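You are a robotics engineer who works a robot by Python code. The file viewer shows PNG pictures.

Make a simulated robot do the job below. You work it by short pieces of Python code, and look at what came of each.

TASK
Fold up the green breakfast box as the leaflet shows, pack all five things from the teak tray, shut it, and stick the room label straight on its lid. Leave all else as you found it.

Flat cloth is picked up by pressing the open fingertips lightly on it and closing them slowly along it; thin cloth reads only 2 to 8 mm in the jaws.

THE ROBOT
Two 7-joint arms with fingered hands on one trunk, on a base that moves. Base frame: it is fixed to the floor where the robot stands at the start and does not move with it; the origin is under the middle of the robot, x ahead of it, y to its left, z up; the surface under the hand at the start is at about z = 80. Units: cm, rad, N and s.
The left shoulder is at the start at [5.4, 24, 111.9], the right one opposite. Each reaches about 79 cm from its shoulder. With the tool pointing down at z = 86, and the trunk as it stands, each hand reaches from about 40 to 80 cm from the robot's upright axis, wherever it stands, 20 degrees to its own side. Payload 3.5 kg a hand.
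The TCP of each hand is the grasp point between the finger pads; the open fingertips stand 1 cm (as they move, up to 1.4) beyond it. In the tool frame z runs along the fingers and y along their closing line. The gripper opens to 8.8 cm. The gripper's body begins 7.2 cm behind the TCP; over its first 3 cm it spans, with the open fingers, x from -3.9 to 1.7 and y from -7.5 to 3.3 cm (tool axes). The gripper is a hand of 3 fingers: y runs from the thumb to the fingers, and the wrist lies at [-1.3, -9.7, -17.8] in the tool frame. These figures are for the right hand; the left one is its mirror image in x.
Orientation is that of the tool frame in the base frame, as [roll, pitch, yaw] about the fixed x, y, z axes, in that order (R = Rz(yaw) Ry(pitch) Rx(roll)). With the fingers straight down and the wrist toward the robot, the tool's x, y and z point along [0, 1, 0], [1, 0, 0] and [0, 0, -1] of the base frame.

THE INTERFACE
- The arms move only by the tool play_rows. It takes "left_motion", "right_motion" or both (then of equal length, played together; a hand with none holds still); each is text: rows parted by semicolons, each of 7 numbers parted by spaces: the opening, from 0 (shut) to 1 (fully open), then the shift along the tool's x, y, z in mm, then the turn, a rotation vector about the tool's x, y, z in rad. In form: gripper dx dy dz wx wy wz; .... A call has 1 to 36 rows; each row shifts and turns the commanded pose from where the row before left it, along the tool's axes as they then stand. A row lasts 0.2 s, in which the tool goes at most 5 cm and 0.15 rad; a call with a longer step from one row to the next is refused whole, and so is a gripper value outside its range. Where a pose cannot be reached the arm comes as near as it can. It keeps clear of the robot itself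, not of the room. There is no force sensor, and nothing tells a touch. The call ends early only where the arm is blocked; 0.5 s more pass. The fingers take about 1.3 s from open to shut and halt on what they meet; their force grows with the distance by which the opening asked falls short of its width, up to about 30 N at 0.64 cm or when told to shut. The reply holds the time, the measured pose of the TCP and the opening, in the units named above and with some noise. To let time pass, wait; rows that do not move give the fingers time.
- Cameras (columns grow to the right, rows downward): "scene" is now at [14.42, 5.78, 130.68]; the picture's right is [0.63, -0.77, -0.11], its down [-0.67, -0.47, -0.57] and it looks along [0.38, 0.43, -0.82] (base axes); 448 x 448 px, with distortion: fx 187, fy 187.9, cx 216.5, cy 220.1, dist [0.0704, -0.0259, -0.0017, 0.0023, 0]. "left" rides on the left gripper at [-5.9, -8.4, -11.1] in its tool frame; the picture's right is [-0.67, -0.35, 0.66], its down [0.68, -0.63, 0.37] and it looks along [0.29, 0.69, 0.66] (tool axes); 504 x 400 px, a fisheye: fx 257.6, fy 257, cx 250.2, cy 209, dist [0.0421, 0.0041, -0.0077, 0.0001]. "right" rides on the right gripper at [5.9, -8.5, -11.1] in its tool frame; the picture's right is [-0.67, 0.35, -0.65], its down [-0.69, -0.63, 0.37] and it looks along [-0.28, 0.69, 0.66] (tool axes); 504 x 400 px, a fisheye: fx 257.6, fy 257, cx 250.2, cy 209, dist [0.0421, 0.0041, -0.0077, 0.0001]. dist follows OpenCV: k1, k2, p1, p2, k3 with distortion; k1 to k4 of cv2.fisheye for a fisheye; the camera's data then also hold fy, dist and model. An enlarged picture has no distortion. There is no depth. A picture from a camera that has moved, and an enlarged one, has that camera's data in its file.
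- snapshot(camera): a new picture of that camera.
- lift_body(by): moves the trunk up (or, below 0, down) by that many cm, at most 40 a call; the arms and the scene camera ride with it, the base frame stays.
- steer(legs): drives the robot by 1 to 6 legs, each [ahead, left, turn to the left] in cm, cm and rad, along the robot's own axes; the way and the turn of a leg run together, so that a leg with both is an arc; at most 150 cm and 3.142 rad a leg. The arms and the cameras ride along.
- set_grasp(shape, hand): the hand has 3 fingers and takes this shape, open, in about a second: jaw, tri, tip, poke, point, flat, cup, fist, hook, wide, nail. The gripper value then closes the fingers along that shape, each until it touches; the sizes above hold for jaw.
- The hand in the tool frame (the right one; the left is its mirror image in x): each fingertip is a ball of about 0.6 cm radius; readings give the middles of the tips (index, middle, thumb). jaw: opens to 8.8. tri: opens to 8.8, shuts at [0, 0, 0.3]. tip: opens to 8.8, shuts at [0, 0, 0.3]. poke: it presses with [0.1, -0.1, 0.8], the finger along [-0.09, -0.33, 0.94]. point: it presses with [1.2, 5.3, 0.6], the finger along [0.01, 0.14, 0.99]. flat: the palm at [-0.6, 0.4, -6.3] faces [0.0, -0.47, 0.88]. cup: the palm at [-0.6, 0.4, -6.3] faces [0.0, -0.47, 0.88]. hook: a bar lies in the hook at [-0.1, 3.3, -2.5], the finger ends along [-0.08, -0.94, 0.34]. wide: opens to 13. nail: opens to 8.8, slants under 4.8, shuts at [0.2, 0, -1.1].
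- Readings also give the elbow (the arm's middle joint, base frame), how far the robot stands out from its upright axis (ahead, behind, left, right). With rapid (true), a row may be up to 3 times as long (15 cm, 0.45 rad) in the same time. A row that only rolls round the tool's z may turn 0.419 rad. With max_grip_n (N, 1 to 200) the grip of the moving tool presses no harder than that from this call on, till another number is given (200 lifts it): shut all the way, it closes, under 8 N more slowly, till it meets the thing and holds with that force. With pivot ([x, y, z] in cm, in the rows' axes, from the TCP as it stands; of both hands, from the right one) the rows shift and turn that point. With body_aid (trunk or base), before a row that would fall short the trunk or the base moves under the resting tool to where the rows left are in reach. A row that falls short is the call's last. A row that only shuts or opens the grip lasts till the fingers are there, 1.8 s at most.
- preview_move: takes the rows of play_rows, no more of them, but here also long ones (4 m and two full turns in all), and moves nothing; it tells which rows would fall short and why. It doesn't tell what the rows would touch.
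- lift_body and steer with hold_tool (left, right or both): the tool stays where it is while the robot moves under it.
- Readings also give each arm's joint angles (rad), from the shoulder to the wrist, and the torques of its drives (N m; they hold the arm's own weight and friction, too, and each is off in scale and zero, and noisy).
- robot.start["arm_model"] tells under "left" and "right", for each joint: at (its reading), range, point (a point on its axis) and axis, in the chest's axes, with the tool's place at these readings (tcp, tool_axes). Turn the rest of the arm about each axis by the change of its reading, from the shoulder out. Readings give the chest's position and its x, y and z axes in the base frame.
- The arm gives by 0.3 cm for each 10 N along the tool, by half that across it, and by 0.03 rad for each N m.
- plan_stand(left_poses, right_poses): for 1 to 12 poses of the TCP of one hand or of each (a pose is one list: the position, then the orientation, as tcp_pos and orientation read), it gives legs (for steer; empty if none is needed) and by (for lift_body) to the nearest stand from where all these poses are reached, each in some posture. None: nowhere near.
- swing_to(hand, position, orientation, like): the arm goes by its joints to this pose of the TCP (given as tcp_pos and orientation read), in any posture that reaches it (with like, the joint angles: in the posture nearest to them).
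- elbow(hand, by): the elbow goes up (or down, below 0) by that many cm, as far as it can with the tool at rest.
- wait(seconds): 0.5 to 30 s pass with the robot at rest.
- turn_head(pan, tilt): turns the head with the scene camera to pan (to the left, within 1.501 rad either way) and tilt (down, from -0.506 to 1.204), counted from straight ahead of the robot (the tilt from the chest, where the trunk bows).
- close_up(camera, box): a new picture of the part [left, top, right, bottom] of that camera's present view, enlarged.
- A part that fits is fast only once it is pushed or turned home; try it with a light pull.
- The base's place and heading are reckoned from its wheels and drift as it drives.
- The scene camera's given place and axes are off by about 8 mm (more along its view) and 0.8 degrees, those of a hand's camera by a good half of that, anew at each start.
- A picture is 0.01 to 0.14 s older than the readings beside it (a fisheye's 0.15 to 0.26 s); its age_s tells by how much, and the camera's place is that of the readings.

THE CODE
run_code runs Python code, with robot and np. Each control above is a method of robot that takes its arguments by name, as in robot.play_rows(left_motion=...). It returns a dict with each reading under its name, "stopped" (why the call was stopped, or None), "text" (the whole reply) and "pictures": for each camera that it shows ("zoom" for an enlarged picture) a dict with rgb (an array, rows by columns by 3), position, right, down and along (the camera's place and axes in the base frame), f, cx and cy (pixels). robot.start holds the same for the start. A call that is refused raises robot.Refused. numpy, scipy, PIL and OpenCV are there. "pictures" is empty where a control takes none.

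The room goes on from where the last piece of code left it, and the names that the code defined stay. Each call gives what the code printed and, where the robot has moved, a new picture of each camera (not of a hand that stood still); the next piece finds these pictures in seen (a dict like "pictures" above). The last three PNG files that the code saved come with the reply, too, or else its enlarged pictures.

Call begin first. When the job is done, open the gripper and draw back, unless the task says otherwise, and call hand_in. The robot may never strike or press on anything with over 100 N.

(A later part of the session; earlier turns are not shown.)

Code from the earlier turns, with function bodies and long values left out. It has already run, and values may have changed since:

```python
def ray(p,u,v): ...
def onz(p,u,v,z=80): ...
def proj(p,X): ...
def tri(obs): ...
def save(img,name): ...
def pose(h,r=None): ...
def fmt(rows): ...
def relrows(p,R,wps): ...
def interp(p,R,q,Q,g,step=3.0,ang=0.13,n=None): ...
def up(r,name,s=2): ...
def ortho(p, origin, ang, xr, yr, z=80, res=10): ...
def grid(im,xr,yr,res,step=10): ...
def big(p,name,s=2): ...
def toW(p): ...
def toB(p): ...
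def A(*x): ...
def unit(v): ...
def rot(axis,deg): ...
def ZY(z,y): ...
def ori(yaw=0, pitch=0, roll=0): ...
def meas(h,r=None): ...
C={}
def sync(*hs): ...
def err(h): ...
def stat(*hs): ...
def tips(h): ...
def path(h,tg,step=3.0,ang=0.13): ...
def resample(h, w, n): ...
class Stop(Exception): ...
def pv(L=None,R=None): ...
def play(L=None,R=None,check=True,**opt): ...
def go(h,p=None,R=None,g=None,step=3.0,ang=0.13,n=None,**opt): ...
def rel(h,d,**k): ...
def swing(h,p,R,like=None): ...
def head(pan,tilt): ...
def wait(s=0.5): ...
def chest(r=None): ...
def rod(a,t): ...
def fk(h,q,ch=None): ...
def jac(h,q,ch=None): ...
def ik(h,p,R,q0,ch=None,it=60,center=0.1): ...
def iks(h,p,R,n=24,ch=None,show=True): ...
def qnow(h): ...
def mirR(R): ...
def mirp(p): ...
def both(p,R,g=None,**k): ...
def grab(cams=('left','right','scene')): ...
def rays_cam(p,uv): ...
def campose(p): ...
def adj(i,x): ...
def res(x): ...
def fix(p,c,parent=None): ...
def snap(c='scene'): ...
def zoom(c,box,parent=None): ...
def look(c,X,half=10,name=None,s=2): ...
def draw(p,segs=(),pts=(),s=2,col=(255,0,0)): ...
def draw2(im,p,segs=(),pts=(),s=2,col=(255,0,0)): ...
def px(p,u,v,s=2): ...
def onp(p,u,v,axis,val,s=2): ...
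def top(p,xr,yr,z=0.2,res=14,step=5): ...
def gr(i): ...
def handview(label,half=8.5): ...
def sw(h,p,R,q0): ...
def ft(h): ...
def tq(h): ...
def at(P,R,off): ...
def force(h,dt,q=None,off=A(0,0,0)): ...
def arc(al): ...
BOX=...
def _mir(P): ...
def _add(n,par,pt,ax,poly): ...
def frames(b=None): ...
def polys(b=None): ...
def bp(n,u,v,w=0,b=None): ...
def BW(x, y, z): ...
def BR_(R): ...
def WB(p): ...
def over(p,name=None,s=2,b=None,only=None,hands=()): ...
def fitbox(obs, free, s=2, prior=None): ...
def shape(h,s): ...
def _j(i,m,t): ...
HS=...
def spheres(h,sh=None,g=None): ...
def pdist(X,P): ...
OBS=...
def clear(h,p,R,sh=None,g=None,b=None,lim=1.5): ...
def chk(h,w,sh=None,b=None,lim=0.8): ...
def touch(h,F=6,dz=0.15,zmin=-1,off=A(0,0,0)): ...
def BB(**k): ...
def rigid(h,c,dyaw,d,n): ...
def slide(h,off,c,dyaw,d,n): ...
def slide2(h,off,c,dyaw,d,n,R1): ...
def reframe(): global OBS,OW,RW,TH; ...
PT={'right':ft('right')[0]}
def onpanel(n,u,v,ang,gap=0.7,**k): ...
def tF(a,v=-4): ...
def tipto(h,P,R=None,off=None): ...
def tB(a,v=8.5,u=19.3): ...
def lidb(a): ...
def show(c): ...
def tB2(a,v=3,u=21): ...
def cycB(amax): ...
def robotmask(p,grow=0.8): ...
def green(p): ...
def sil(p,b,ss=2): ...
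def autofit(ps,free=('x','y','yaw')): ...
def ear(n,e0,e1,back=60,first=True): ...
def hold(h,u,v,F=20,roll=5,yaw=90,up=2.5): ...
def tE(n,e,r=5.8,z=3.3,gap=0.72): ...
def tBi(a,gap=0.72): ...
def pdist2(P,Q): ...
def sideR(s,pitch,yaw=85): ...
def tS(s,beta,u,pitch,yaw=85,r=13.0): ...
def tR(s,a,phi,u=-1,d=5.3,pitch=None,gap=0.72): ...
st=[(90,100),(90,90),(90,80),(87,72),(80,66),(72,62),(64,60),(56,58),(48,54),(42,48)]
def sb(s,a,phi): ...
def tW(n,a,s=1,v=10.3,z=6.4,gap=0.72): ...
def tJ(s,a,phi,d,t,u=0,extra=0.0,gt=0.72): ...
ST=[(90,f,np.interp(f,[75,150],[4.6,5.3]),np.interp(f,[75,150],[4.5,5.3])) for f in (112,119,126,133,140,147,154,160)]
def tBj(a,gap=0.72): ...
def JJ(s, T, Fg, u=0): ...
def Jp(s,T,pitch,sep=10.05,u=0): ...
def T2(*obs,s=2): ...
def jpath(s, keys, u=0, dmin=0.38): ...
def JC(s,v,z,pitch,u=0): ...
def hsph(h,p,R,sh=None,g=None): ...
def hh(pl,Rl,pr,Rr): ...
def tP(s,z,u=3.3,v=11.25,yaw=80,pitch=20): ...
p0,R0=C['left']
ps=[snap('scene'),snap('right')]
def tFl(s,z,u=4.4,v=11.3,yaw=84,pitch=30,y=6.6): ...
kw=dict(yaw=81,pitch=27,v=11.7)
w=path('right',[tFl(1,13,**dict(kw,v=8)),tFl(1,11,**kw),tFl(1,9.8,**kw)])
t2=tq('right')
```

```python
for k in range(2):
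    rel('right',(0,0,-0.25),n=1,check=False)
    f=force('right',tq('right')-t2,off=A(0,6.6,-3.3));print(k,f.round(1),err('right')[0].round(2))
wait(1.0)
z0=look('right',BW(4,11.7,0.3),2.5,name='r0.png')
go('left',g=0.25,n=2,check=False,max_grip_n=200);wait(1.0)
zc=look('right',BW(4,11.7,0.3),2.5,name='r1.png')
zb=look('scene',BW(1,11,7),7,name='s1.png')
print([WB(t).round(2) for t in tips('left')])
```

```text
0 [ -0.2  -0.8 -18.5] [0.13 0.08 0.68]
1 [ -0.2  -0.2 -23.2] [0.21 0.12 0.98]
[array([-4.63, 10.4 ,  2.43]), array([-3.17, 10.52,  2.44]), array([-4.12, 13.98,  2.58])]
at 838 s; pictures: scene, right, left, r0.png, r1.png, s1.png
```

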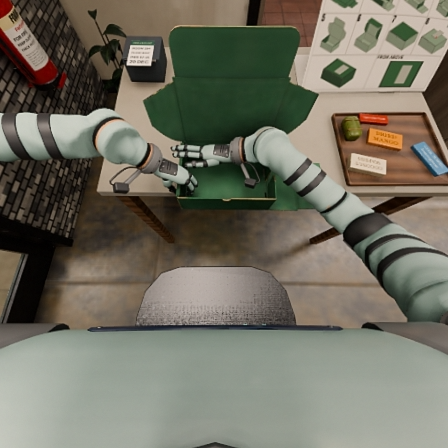

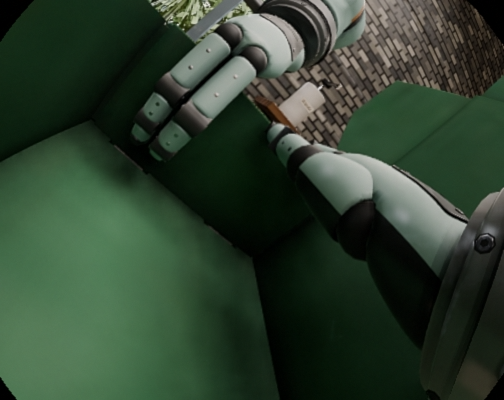

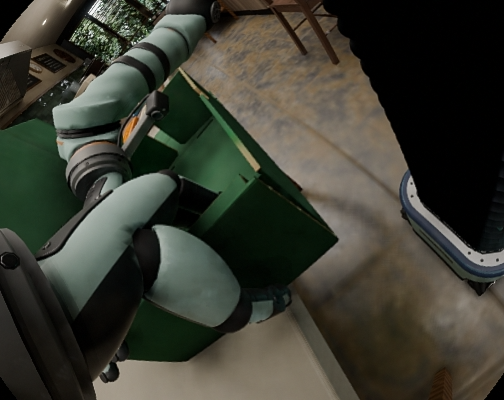

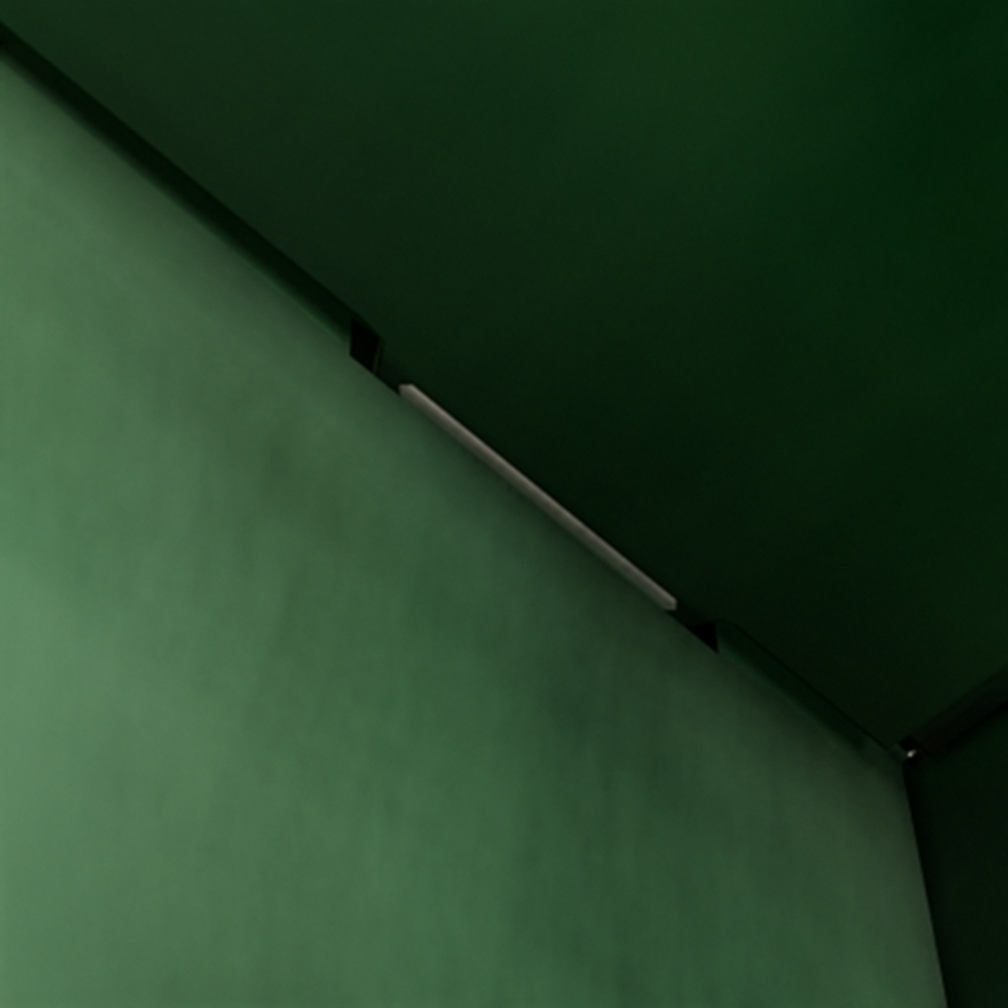

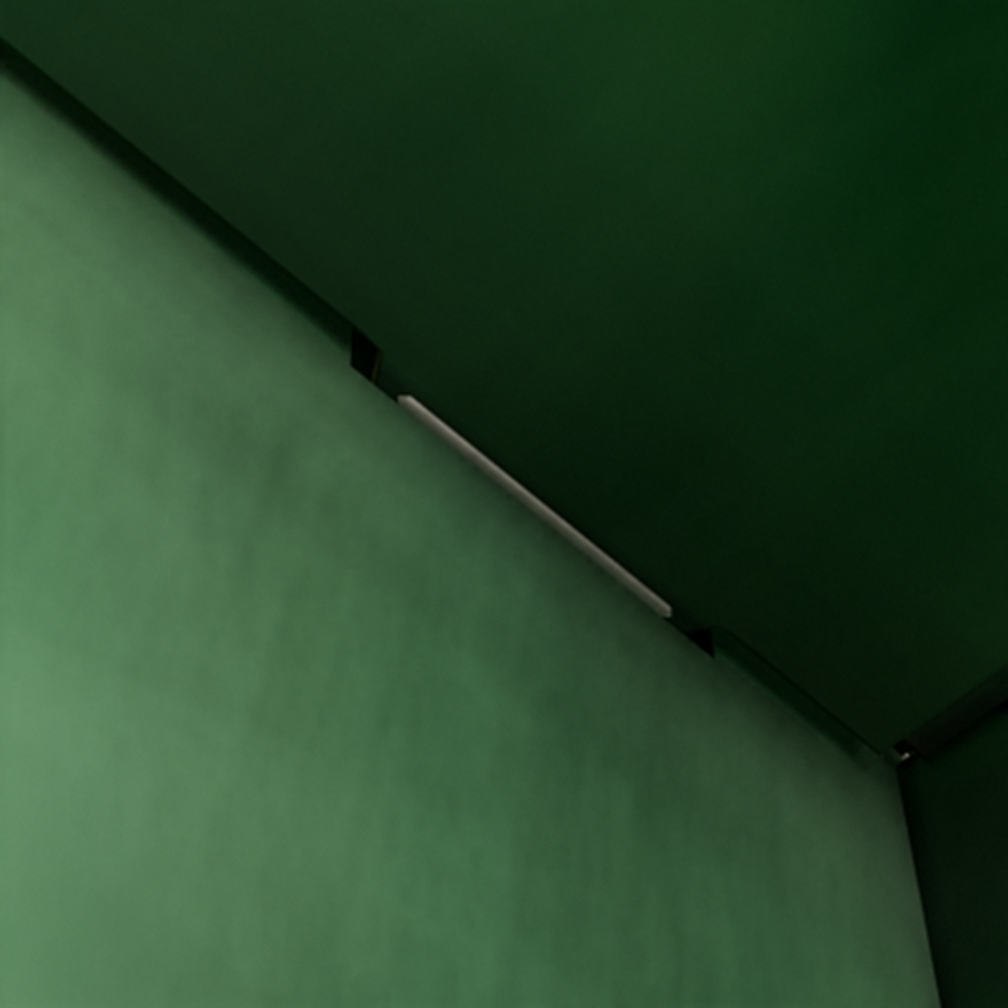

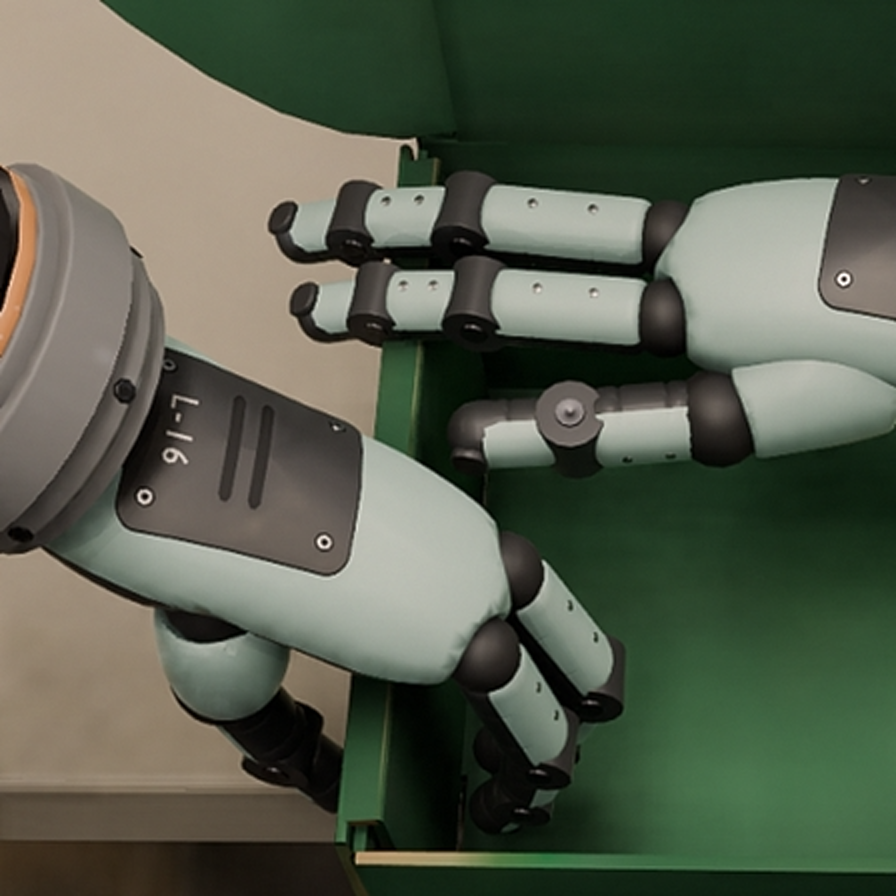

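```python
rel('right',(0,0,1.6),n=8,check=False);wait(1.0)
z0=look('right',BW(4,11.7,0.3),2.5,name='r0.png')
zc=look('right',BW(-4,11.7,0.3),2.5,name='r1.png')
zb=look('scene',BW(1,11,7),7,name='s1.png')
print(force('right',tq('right')-t2,off=A(0,6.6,-3.3)))
```

```text
[ 0.88 -0.23 -2.14]
at 841 s; pictures: scene, right, r0.png, r1.png, s1.png
```

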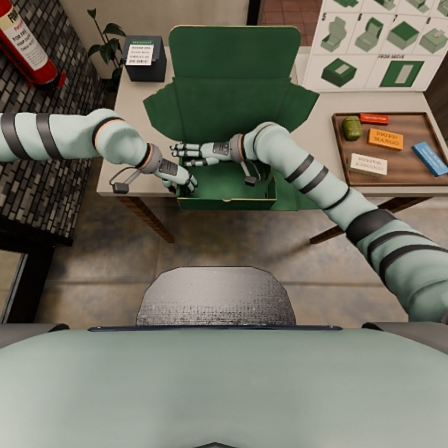

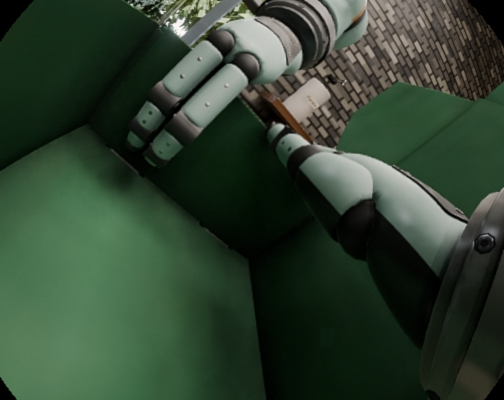

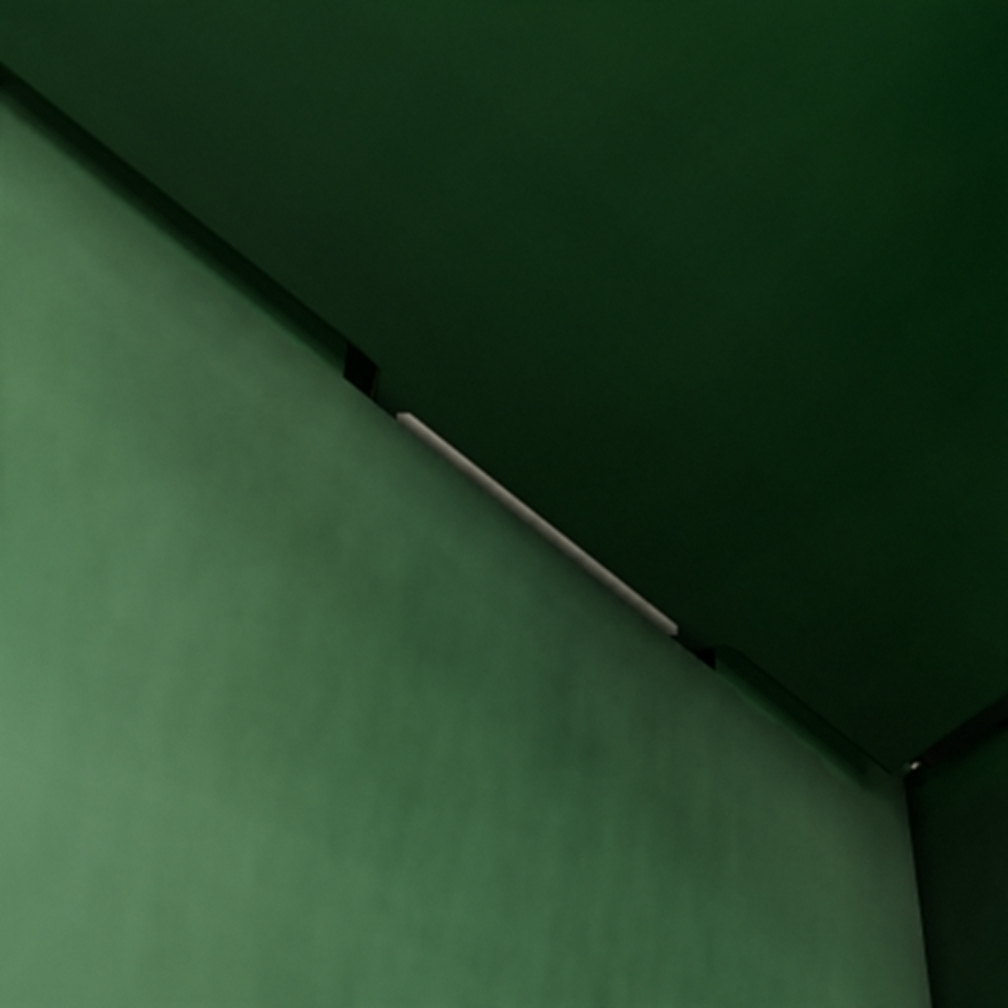

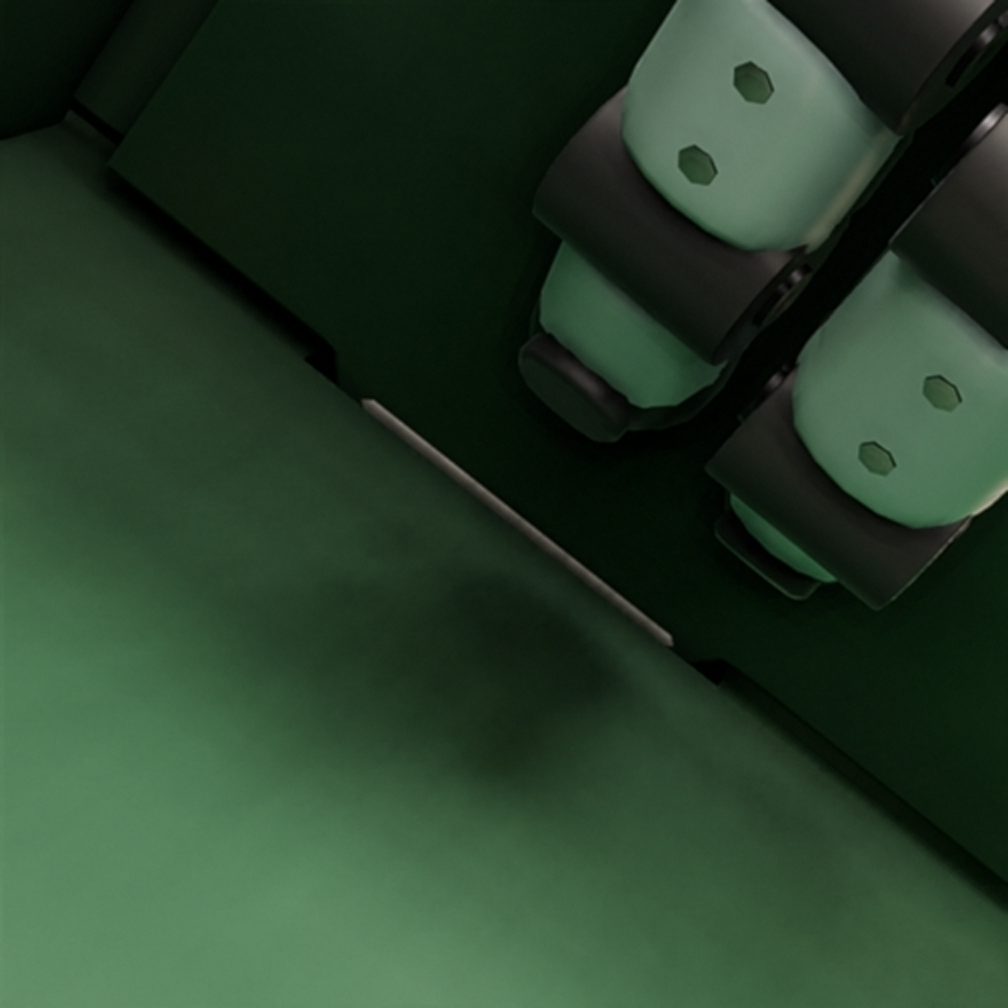

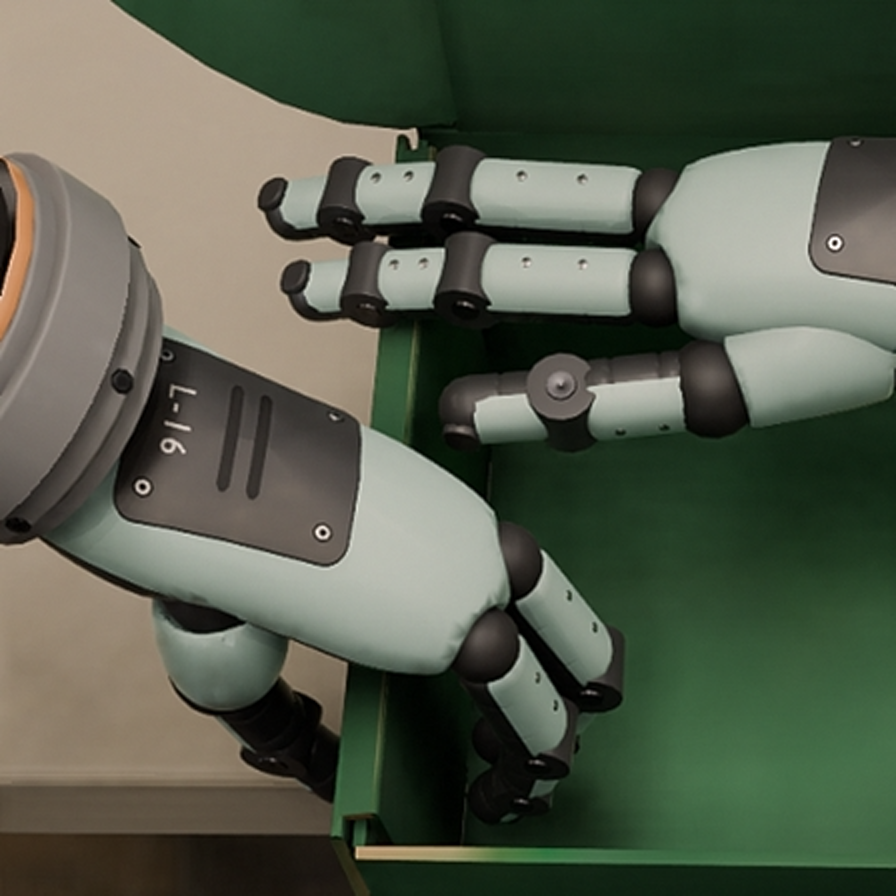

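```python
rel('right',(0,-1,2.0),n=3,check=False)
go('left',g=0.5,n=3,check=False);wait(2.0)
z0=look('right',BW(4,11.7,0.3),2.5,name='r0.png')
zc=look('right',BW(-2,11.7,3),6,name='r1.png')
zb=look('scene',BW(0,8,4),12,name='s1.png')
```

```text
at 846 s; pictures: scene, right, left, r0.png, r1.png, s1.png
```

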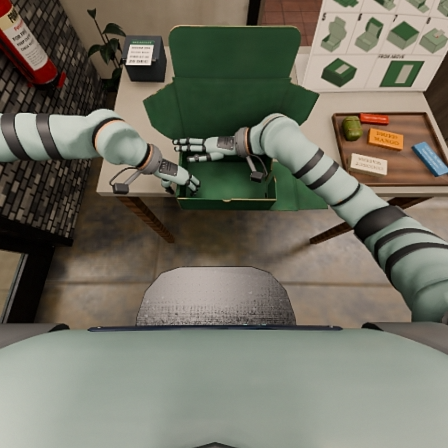

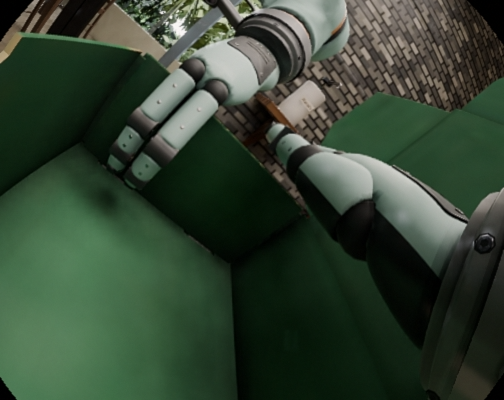

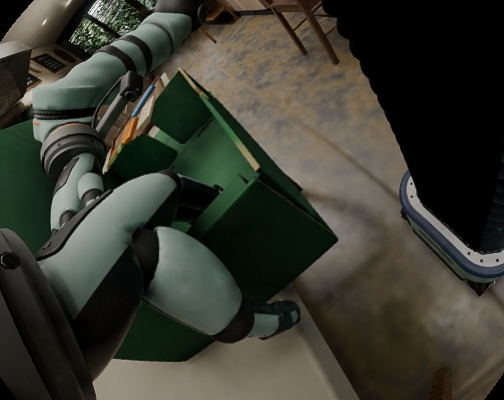

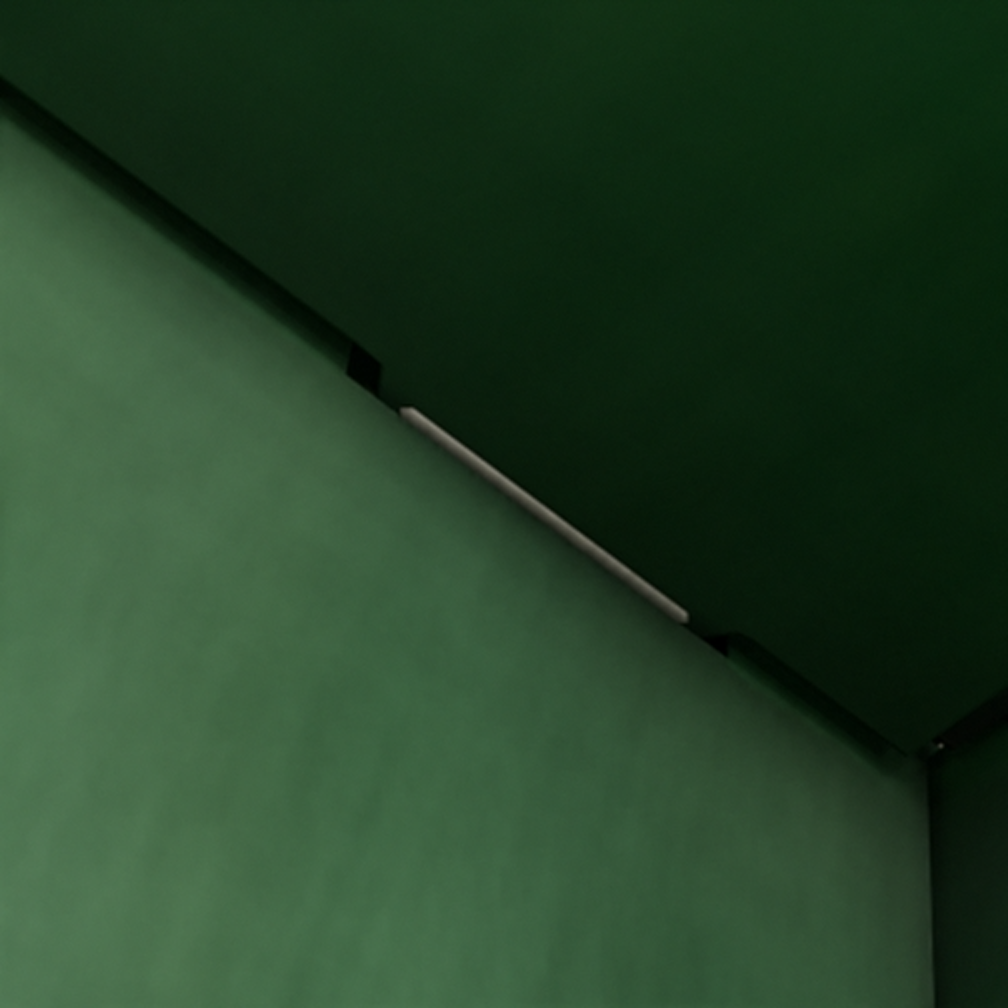

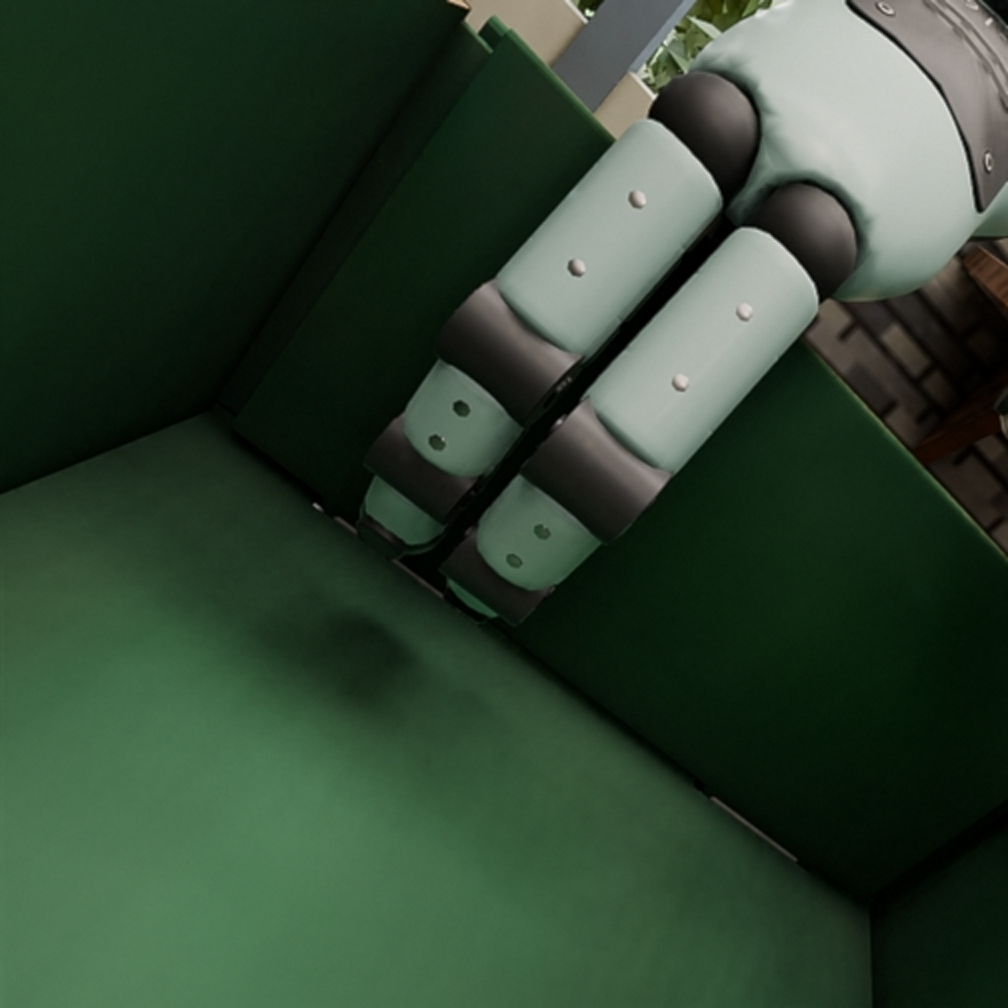

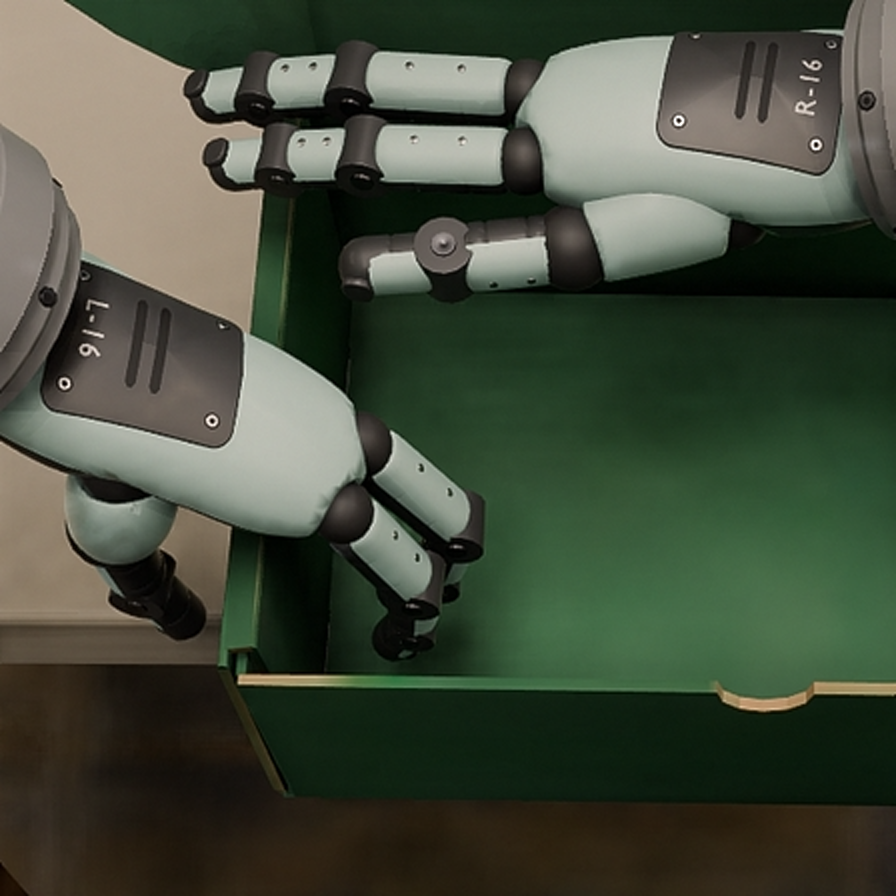

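```python
BOX.update(L=90,L1=90,L2=90)
play(L=path('left',[(C['left'][0]+A(0,0,10),C['left'][1],0.5,5)]),R=path('right',[(C['right'][0]+A(-2,-16,5),C['right'][1],1,5)]))
ps=[snap('scene'),snap('right'),snap('left')];autofit(ps,('x','y','yaw','B','F'))
for p,n in zip(ps,['s.png','r.png','l.png']): over(p,n)
print(OBS); print(ST); print(st)
```

```text
fit {'x': -1.37, 'y': -2.3, 'yaw': -1.18, 'B': 87.44, 'F': 87.72}
{'table': array([[ -4. ,  34.3,   0. ],
       [ 57. ,  34.3,   0. ],
       [ 57. , -70. ,   0. ],
       [ -4. , -70. ,   0. ]]), 'tray': array([[ 24. , -37.3,   4.5],
       [ 24. , -68. ,   4.5],
       [ -2.3, -68. ,   4.5],
       [ -2.3, -37.3,   4.5]]), 'leaf': array([[ 33.5, -29. ,   0. ],
       [ 33.5, -70. ,   0. ],
       [ 44. , -70. ,  28. ],
       [ 44. , -29. ,  28. ]]), 'disp': array([[38. , 18. ,  7.5],
       [38. , 30.5,  7.5],
       [52. , 30.5,  7.5],
       [52. , 18. ,  7.5]])}
[(90, 112, np.float64(4.945333333333333), np.float64(4.894666666666667)), (90, 119, np.float64(5.010666666666666), np.float64(4.969333333333333)), (90, 126, np.float64(5.076), np.float64(5.044)), (90, 133, np.float64(5.141333333333333), np.float64(5.118666666666667)), (90, 140, np.float64(5.206666666666666), np.float64(5.193333333333333)), (90, 147, np.float64(5.272), np.float64(5.268)), (90, 154, np.float64(5.3), np.float64(5.3)), (90, 160, np.float64(5.3), np.float64(5.3))]
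[(90, 100), (90, 90), (90, 80), (87, 72), (80, 66), (72, 62), (64, 60), (56, 58), (48, 54), (42, 48)]
at 848 s; pictures: scene, right, left, s.png, r.png, l.png
```

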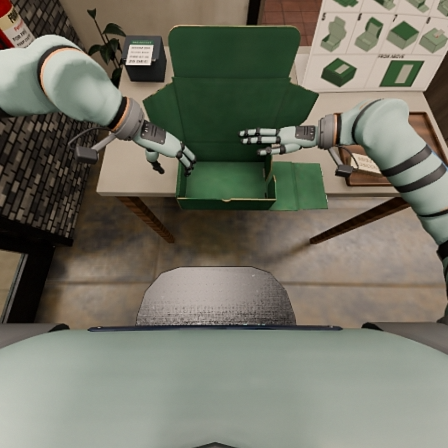

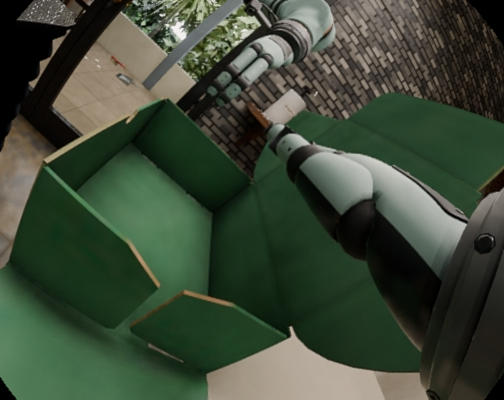

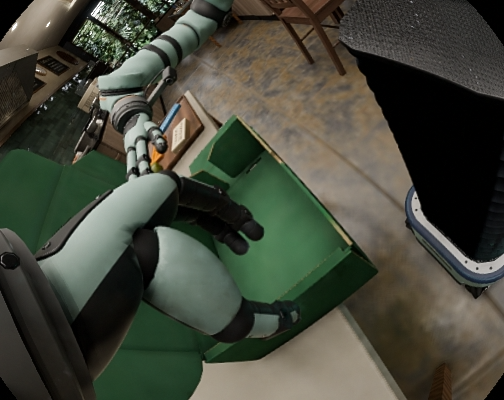

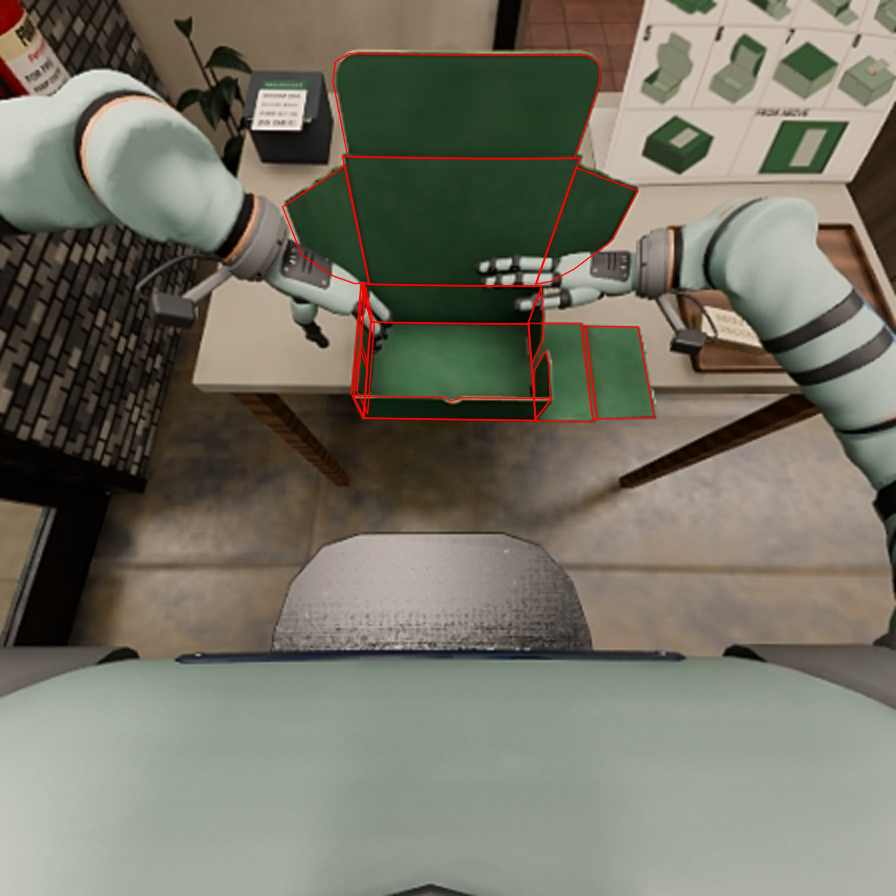

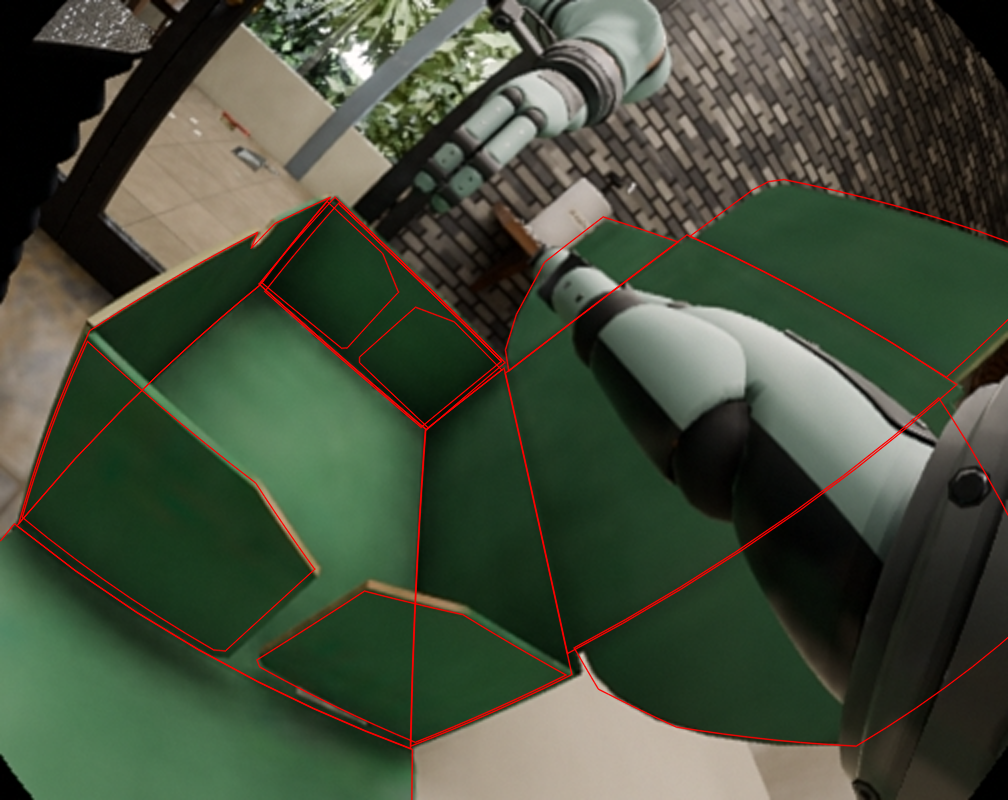

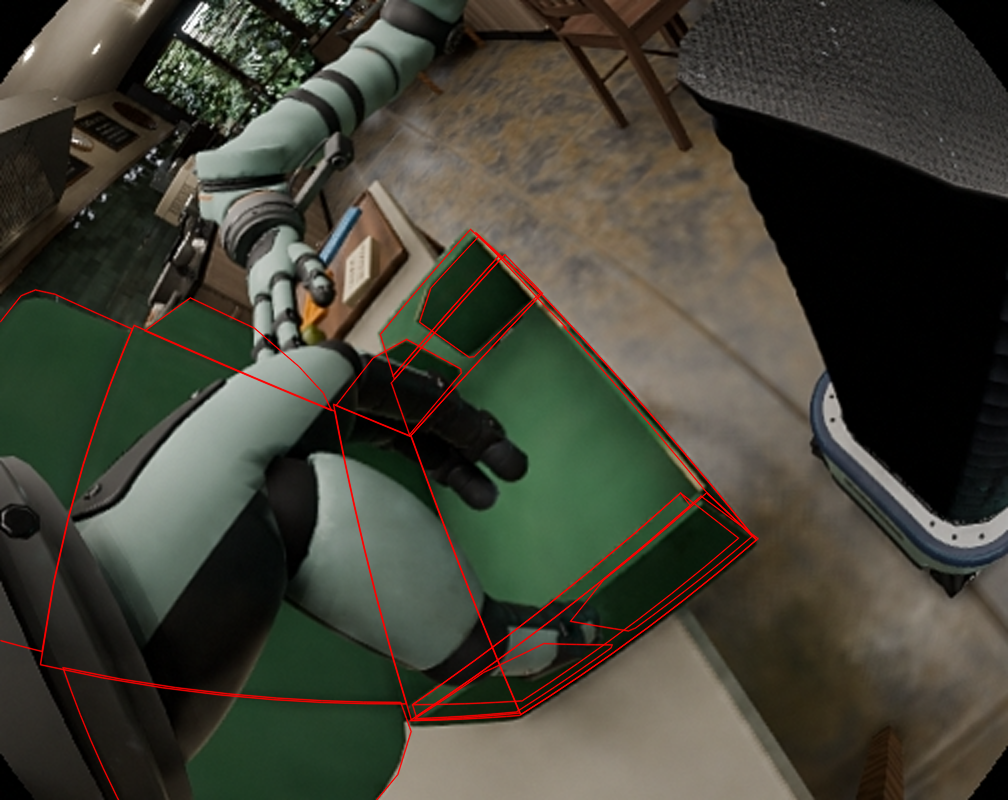

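```python
ey=BR_(np.eye(3))[:,1]
R=BR_(rot('y',-5)@ori(-90,1))
w=path('left',[(BW(0,6,13),R,1),(BW(1,3.2,10),R,1)]);chk('left',w,lim=0.5);play(L=w)
go('right',C['right'][0]+A(-6,-14,0))
hold('left',1,3.2,20,up=0)
shape('right','point');wait(0.8);PT['right']=ft('right')[0];print(PT)
for yaw in [10,25,40,55]:
  for pitch in [60,70,80]:
    p,R,_=tS(-1,-4,-6.3,pitch,yaw)
    q=ik('right',p,R,qnow('right'))
    print(yaw,pitch,clear('right',p,R,lim=0.6),[np.round(x,2) for x in q])
```

```text
clear left {}
clear left {}
hold [  2.13  -4.01 -20.21] [-0.21  0.09  0.93] [0.96 0.97 0.8 ]
{'right': array([ 1.22,  5.36, -0.09]), 'left': array([-1.18,  5.26, -0.06])}
10 60 {'R2:idx': 0.1} [array([-0.42, -0.2 ,  0.39,  1.89,  2.35, -0.96, -1.81]), np.float64(0.0), np.float64(0.2), array([[-38.78, -17.06,  31.52],
       [-39.57, -23.74,  31.81],
       [-44.13, -21.72,  24.28],
       [-52.78, -18.38,   5.13],
       [-46.13, -23.01,   0.01],
       [-30.39, -33.25,  -4.99],
       [-24.99, -32.41,  -4.32]])]
10 70 {'R2:idx': 0.3} [array([-0.28, -0.29,  0.55,  1.71,  2.54, -1.25, -1.86]), np.float64(0.0), np.float64(0.11), array([[-38.78, -17.06,  31.52],
       [-39.33, -23.77,  31.68],
       [-42.8 , -21.1 ,  23.77],
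       [-48.96, -16.5 ,   3.93],
       [-43.23, -21.39,  -2.  ],
       [-29.32, -33.09,  -8.89],
       [-24.12, -32.27,  -7.29]])]
10 80 {'R2:idx': 0.4} [array([-0.1 , -0.34,  0.75,  1.53,  2.69, -1.57, -1.82]), np.float64(0.0), np.float64(0.06), array([[-38.78, -17.06,  31.52],
       [-39.  , -23.79,  31.55],
       [-41.17, -20.72,  23.34],
       [-44.41, -15.46,   2.98],
       [-39.56, -20.29,  -3.73],
       [-27.61, -32.82, -12.55],
       [-22.76, -32.06, -10.06]])]
25 60 {'R2:idx': 0.1} [array([-0.29, -0.09,  0.52,  1.79,  2.35, -1.27, -1.51]), np.float64(0.0), np.float64(0.31), array([[-38.78, -17.06,  31.52],
       [-39.35, -23.77,  31.69],
       [-43.2 , -22.86,  23.56],
       [-50.09, -22.37,   3.44],
       [-43.55, -27.67,  -1.15],
       [-28.08, -38.79,  -4.98],
       [-23.09, -36.58,  -4.32]])]
25 70 {'R2:idx': 0.3} [array([-0.17, -0.17,  0.65,  1.62,  2.52, -1.53, -1.55]), np.float64(0.0), np.float64(0.23), array([[-38.78, -17.06,  31.52],
       [-39.12, -23.78,  31.59],
       [-41.92, -22.23,  23.15],
       [-46.47, -20.43,   2.44],
       [-40.81, -25.88,  -3.05],
       [-27.1 , -38.36,  -8.89],
       [-22.29, -36.23,  -7.29]])]
25 80 {'R2:idx': 0.4} [array([-0.02, -0.22,  0.81,  1.43,  2.68, -1.81, -1.53]), np.float64(0.0), np.float64(0.18), array([[-38.78, -17.06,  31.52],
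       [-38.83, -23.79,  31.51],
       [-40.45, -21.85,  22.84],
       [-42.37, -19.35,   1.8 ],
       [-37.5 , -24.6 ,  -4.58],
       [-25.52, -37.66, -12.55],
       [-21.03, -35.67, -10.06]])]
40 60 {'R2:idx': 0.0} [array([-0.15,  0.02,  0.61,  1.65,  2.42, -1.62, -1.27]), np.float64(0.0), np.float64(0.43), array([[-38.78, -17.06,  31.52],
       [-39.08, -23.79,  31.58],
       [-41.85, -23.97,  22.98],
       [-46.1 , -26.13,   2.25],
       [-39.64, -31.83,  -1.96],
       [-24.43, -43.55,  -4.98],
       [-20.17, -40.12,  -4.32]])]
40 70 {'R2:idx': 0.3} [array([-0.04, -0.03,  0.7 ,  1.48,  2.59, -1.83, -1.3 ]), np.float64(0.0), np.float64(0.27), array([[-38.78, -17.06,  31.52],
       [-38.89, -23.79,  31.53],
       [-40.79, -23.46,  22.7 ],
       [-43.11, -24.59,   1.58],
       [-37.41, -30.25,  -3.64],
       [-23.59, -42.88,  -8.89],
       [-19.49, -39.57,  -7.29]])]
40 80 {'R2:idx': 0.4} [array([ 0.07, -0.06,  0.79,  1.29,  2.76, -2.04, -1.29]), np.float64(0.0), np.float64(0.1), array([[-38.78, -17.06,  31.52],
       [-38.67, -23.79,  31.49],
       [-39.66, -23.21,  22.53],
       [-39.92, -23.86,   1.27],
       [-34.85, -29.09,  -4.96],
       [-22.24, -41.79, -12.55],
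       [-18.42, -38.71, -10.06]])]
55 60 {'R2:idx': -0.1} [array([-0.02,  0.18,  0.59,  1.47,  2.56, -1.91, -1.12]), np.float64(0.0), np.float64(0.3), array([[-38.78, -17.06,  31.52],
       [-38.84, -23.79,  31.52],
       [-40.52, -25.39,  22.78],
       [-42.04, -30.69,   2.24],
       [-35.4 , -36.2 ,  -1.95],
       [-19.67, -47.2 ,  -4.98],
       [-16.44, -42.79,  -4.32]])]
55 70 {'R2:idx': 0.3} [array([ 0.06,  0.13,  0.64,  1.3 ,  2.73, -2.08, -1.13]), np.float64(0.0), np.float64(0.13), array([[-38.78, -17.06,  31.52],
       [-38.68, -23.79,  31.49],
       [-39.68, -24.99,  22.59],
       [-39.67, -29.44,   1.79],
       [-33.7 , -34.79,  -3.48],
       [-19.03, -46.33,  -8.89],
       [-15.93, -42.08,  -7.29]])]
55 80 {'R2:idx': 0.4} [array([ 0.16,  0.1 ,  0.72,  1.11,  2.86, -2.3 , -1.07]), np.float64(2.3), np.float64(0.0), array([[-38.78, -17.06,  31.52],
       [-38.49, -23.79,  31.48],
       [-38.64, -24.63,  22.49],
       [-36.74, -28.4 ,   1.63],
       [-31.46, -33.31,  -4.69],
       [-18.03, -44.95, -12.55],
       [-15.14, -40.84, -10.29]])]
at 856 s; pictures: scene, right, left
```

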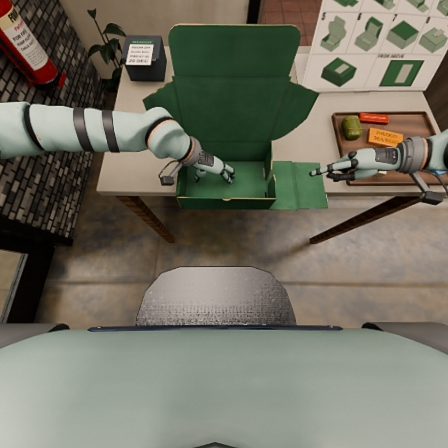

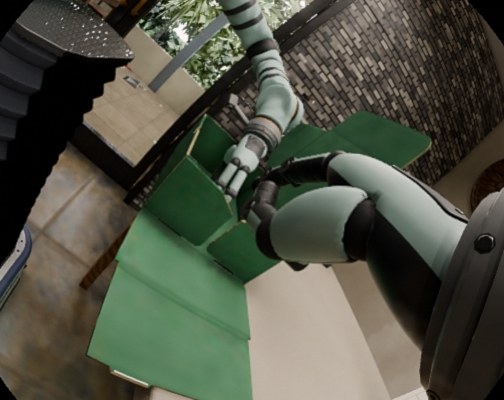

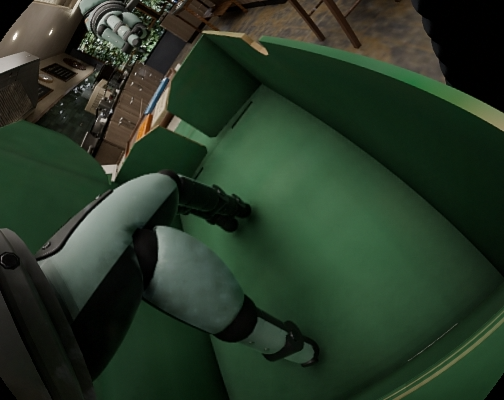

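```python
def armclear(h,p,R,q0):
    q,e1,e2,J=ik(h,p,R,q0)
    # forearm capsules against table top and tray
    d=[]
    for a,b in [(J[3],J[4]),(J[4],J[5]),(J[5],J[6])]:
        for t in np.linspace(0,1,6):
            X=a*(1-t)+b*t
            dt=np.hypot(max(-3.8-X[0],0),max(X[2],-4-X[2],0))
            dr=np.linalg.norm([max(-2.3-X[0],0,X[0]-24),max(X[1]+37.3,0,-68-X[1]),max(X[2]-4.5,0)])
            d.append(min(dt,dr)-5.0)
    return q,round(min(d),1),round(e1,1)
KS=[(-6,-10,58,50),(-4.5,-6.3,58,50),(5,-6.3,58,50),(15,-6,55,55),(25,-5,50,63),(35,-3.5,46,72),(45,-2,42,80),(55,-1,40,85),(66,-1,38,87)]
q=qnow('right')
for be,u,pt,yw in KS:
    p,R,_=tS(-1,be,u,pt,yw);q,dc,e=armclear('right',p,R,q)
    print(be,clear('right',p,R,b=BB(R=max(0,be+3.3)),lim=1.2),dc,e,q.round(2))
stat('right')
```

```text
-6 {} 12.7 0.0 [-0.18  0.13  0.58  1.61  2.54 -1.81 -1.18]
-4.5 {'R2:idx': 0.0} 9.0 0.0 [-0.07  0.13  0.59  1.56  2.48 -1.79 -1.15]
5 {'R2:idx': 0.0} 9.0 0.0 [-0.1   0.15  0.58  1.65  2.47 -1.75 -1.11]
15 {'R2:idx': 0.2} 7.6 0.0 [-0.09  0.23  0.54  1.71  2.47 -1.74 -1.  ]
25 {'R2:idx': 0.3} 5.6 0.0 [-0.03  0.38  0.47  1.74  2.48 -1.77 -0.88]
35 {'R2:idx': 0.3} 2.6 0.0 [ 0.08  0.52  0.38  1.7   2.53 -1.82 -0.78]
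45 {'R2:idx': 0.2} 2.3 0.0 [ 0.21  0.63  0.27  1.65  2.57 -1.87 -0.71]
55 {'R2:idx': 0.2} 3.9 0.0 [ 0.31  0.68  0.19  1.63  2.59 -1.89 -0.67]
66 {'R2:idx': 0.2} 5.7 0.0 [ 0.35  0.7   0.13  1.68  2.56 -1.85 -0.63]
right p [ -5.68 -26.28   9.73] z [ 0.08  0.45 -0.89] y [0.16 0.88 0.46] err [-0.32 -0.09 -0.07] [ 0.11 -0.14 -0.11] w 0.01 
    q [ 0.14  1.15  0.01  1.94  2.54 -1.34 -0.82] elb [-34.9  -50.79  19.03]
at 856 s; pictures: none, as the robot has not moved
```

```python
pre=tS(-1,-6,-10.5,58,50)
w=path('right',[(C['right'][0]+A(-9,0,0),C['right'][1],1),(pre[0]+A(-3,0,6),pre[1],1),(pre[0]+A(-1.5,0,0),pre[1],1),pre])
chk('right',w,lim=1.0);play(R=w)
play(R=path('right',[tS(-1,-5,-6.3,58,50)+(3,)]))
print(WB(tips('right')[0]));stat()
zb=look('scene',BW(-4,-22,0),14,name='s1.png')
```

```text
clear right {}
[ -6.21 -24.9   -1.18]
left p [-0.57  0.88  1.06] z [ 0.09 -0.03 -1.  ] y [-0.03 -1.    0.03] err [-0.27  0.    0.97] [-0.47 -0.38 -0.19] w 7.97 
    q [ 1.39  0.81 -1.47  1.83 -1.86  0.73  2.58] elb [-9.73 36.81 26.98]
right p [ -8.98 -29.94  -5.79] z [ 0.56  0.64 -0.53] y [0.35 0.4  0.85] err [ 0.11  0.21 -0.16] [ 0.22 -0.12 -0.  ] w 0.01 
    q [-0.18  0.37  0.3   1.54  2.65 -1.48 -1.43] elb [-46.25 -35.05   4.54]
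at 861 s; pictures: scene, right, left, s1.png
```

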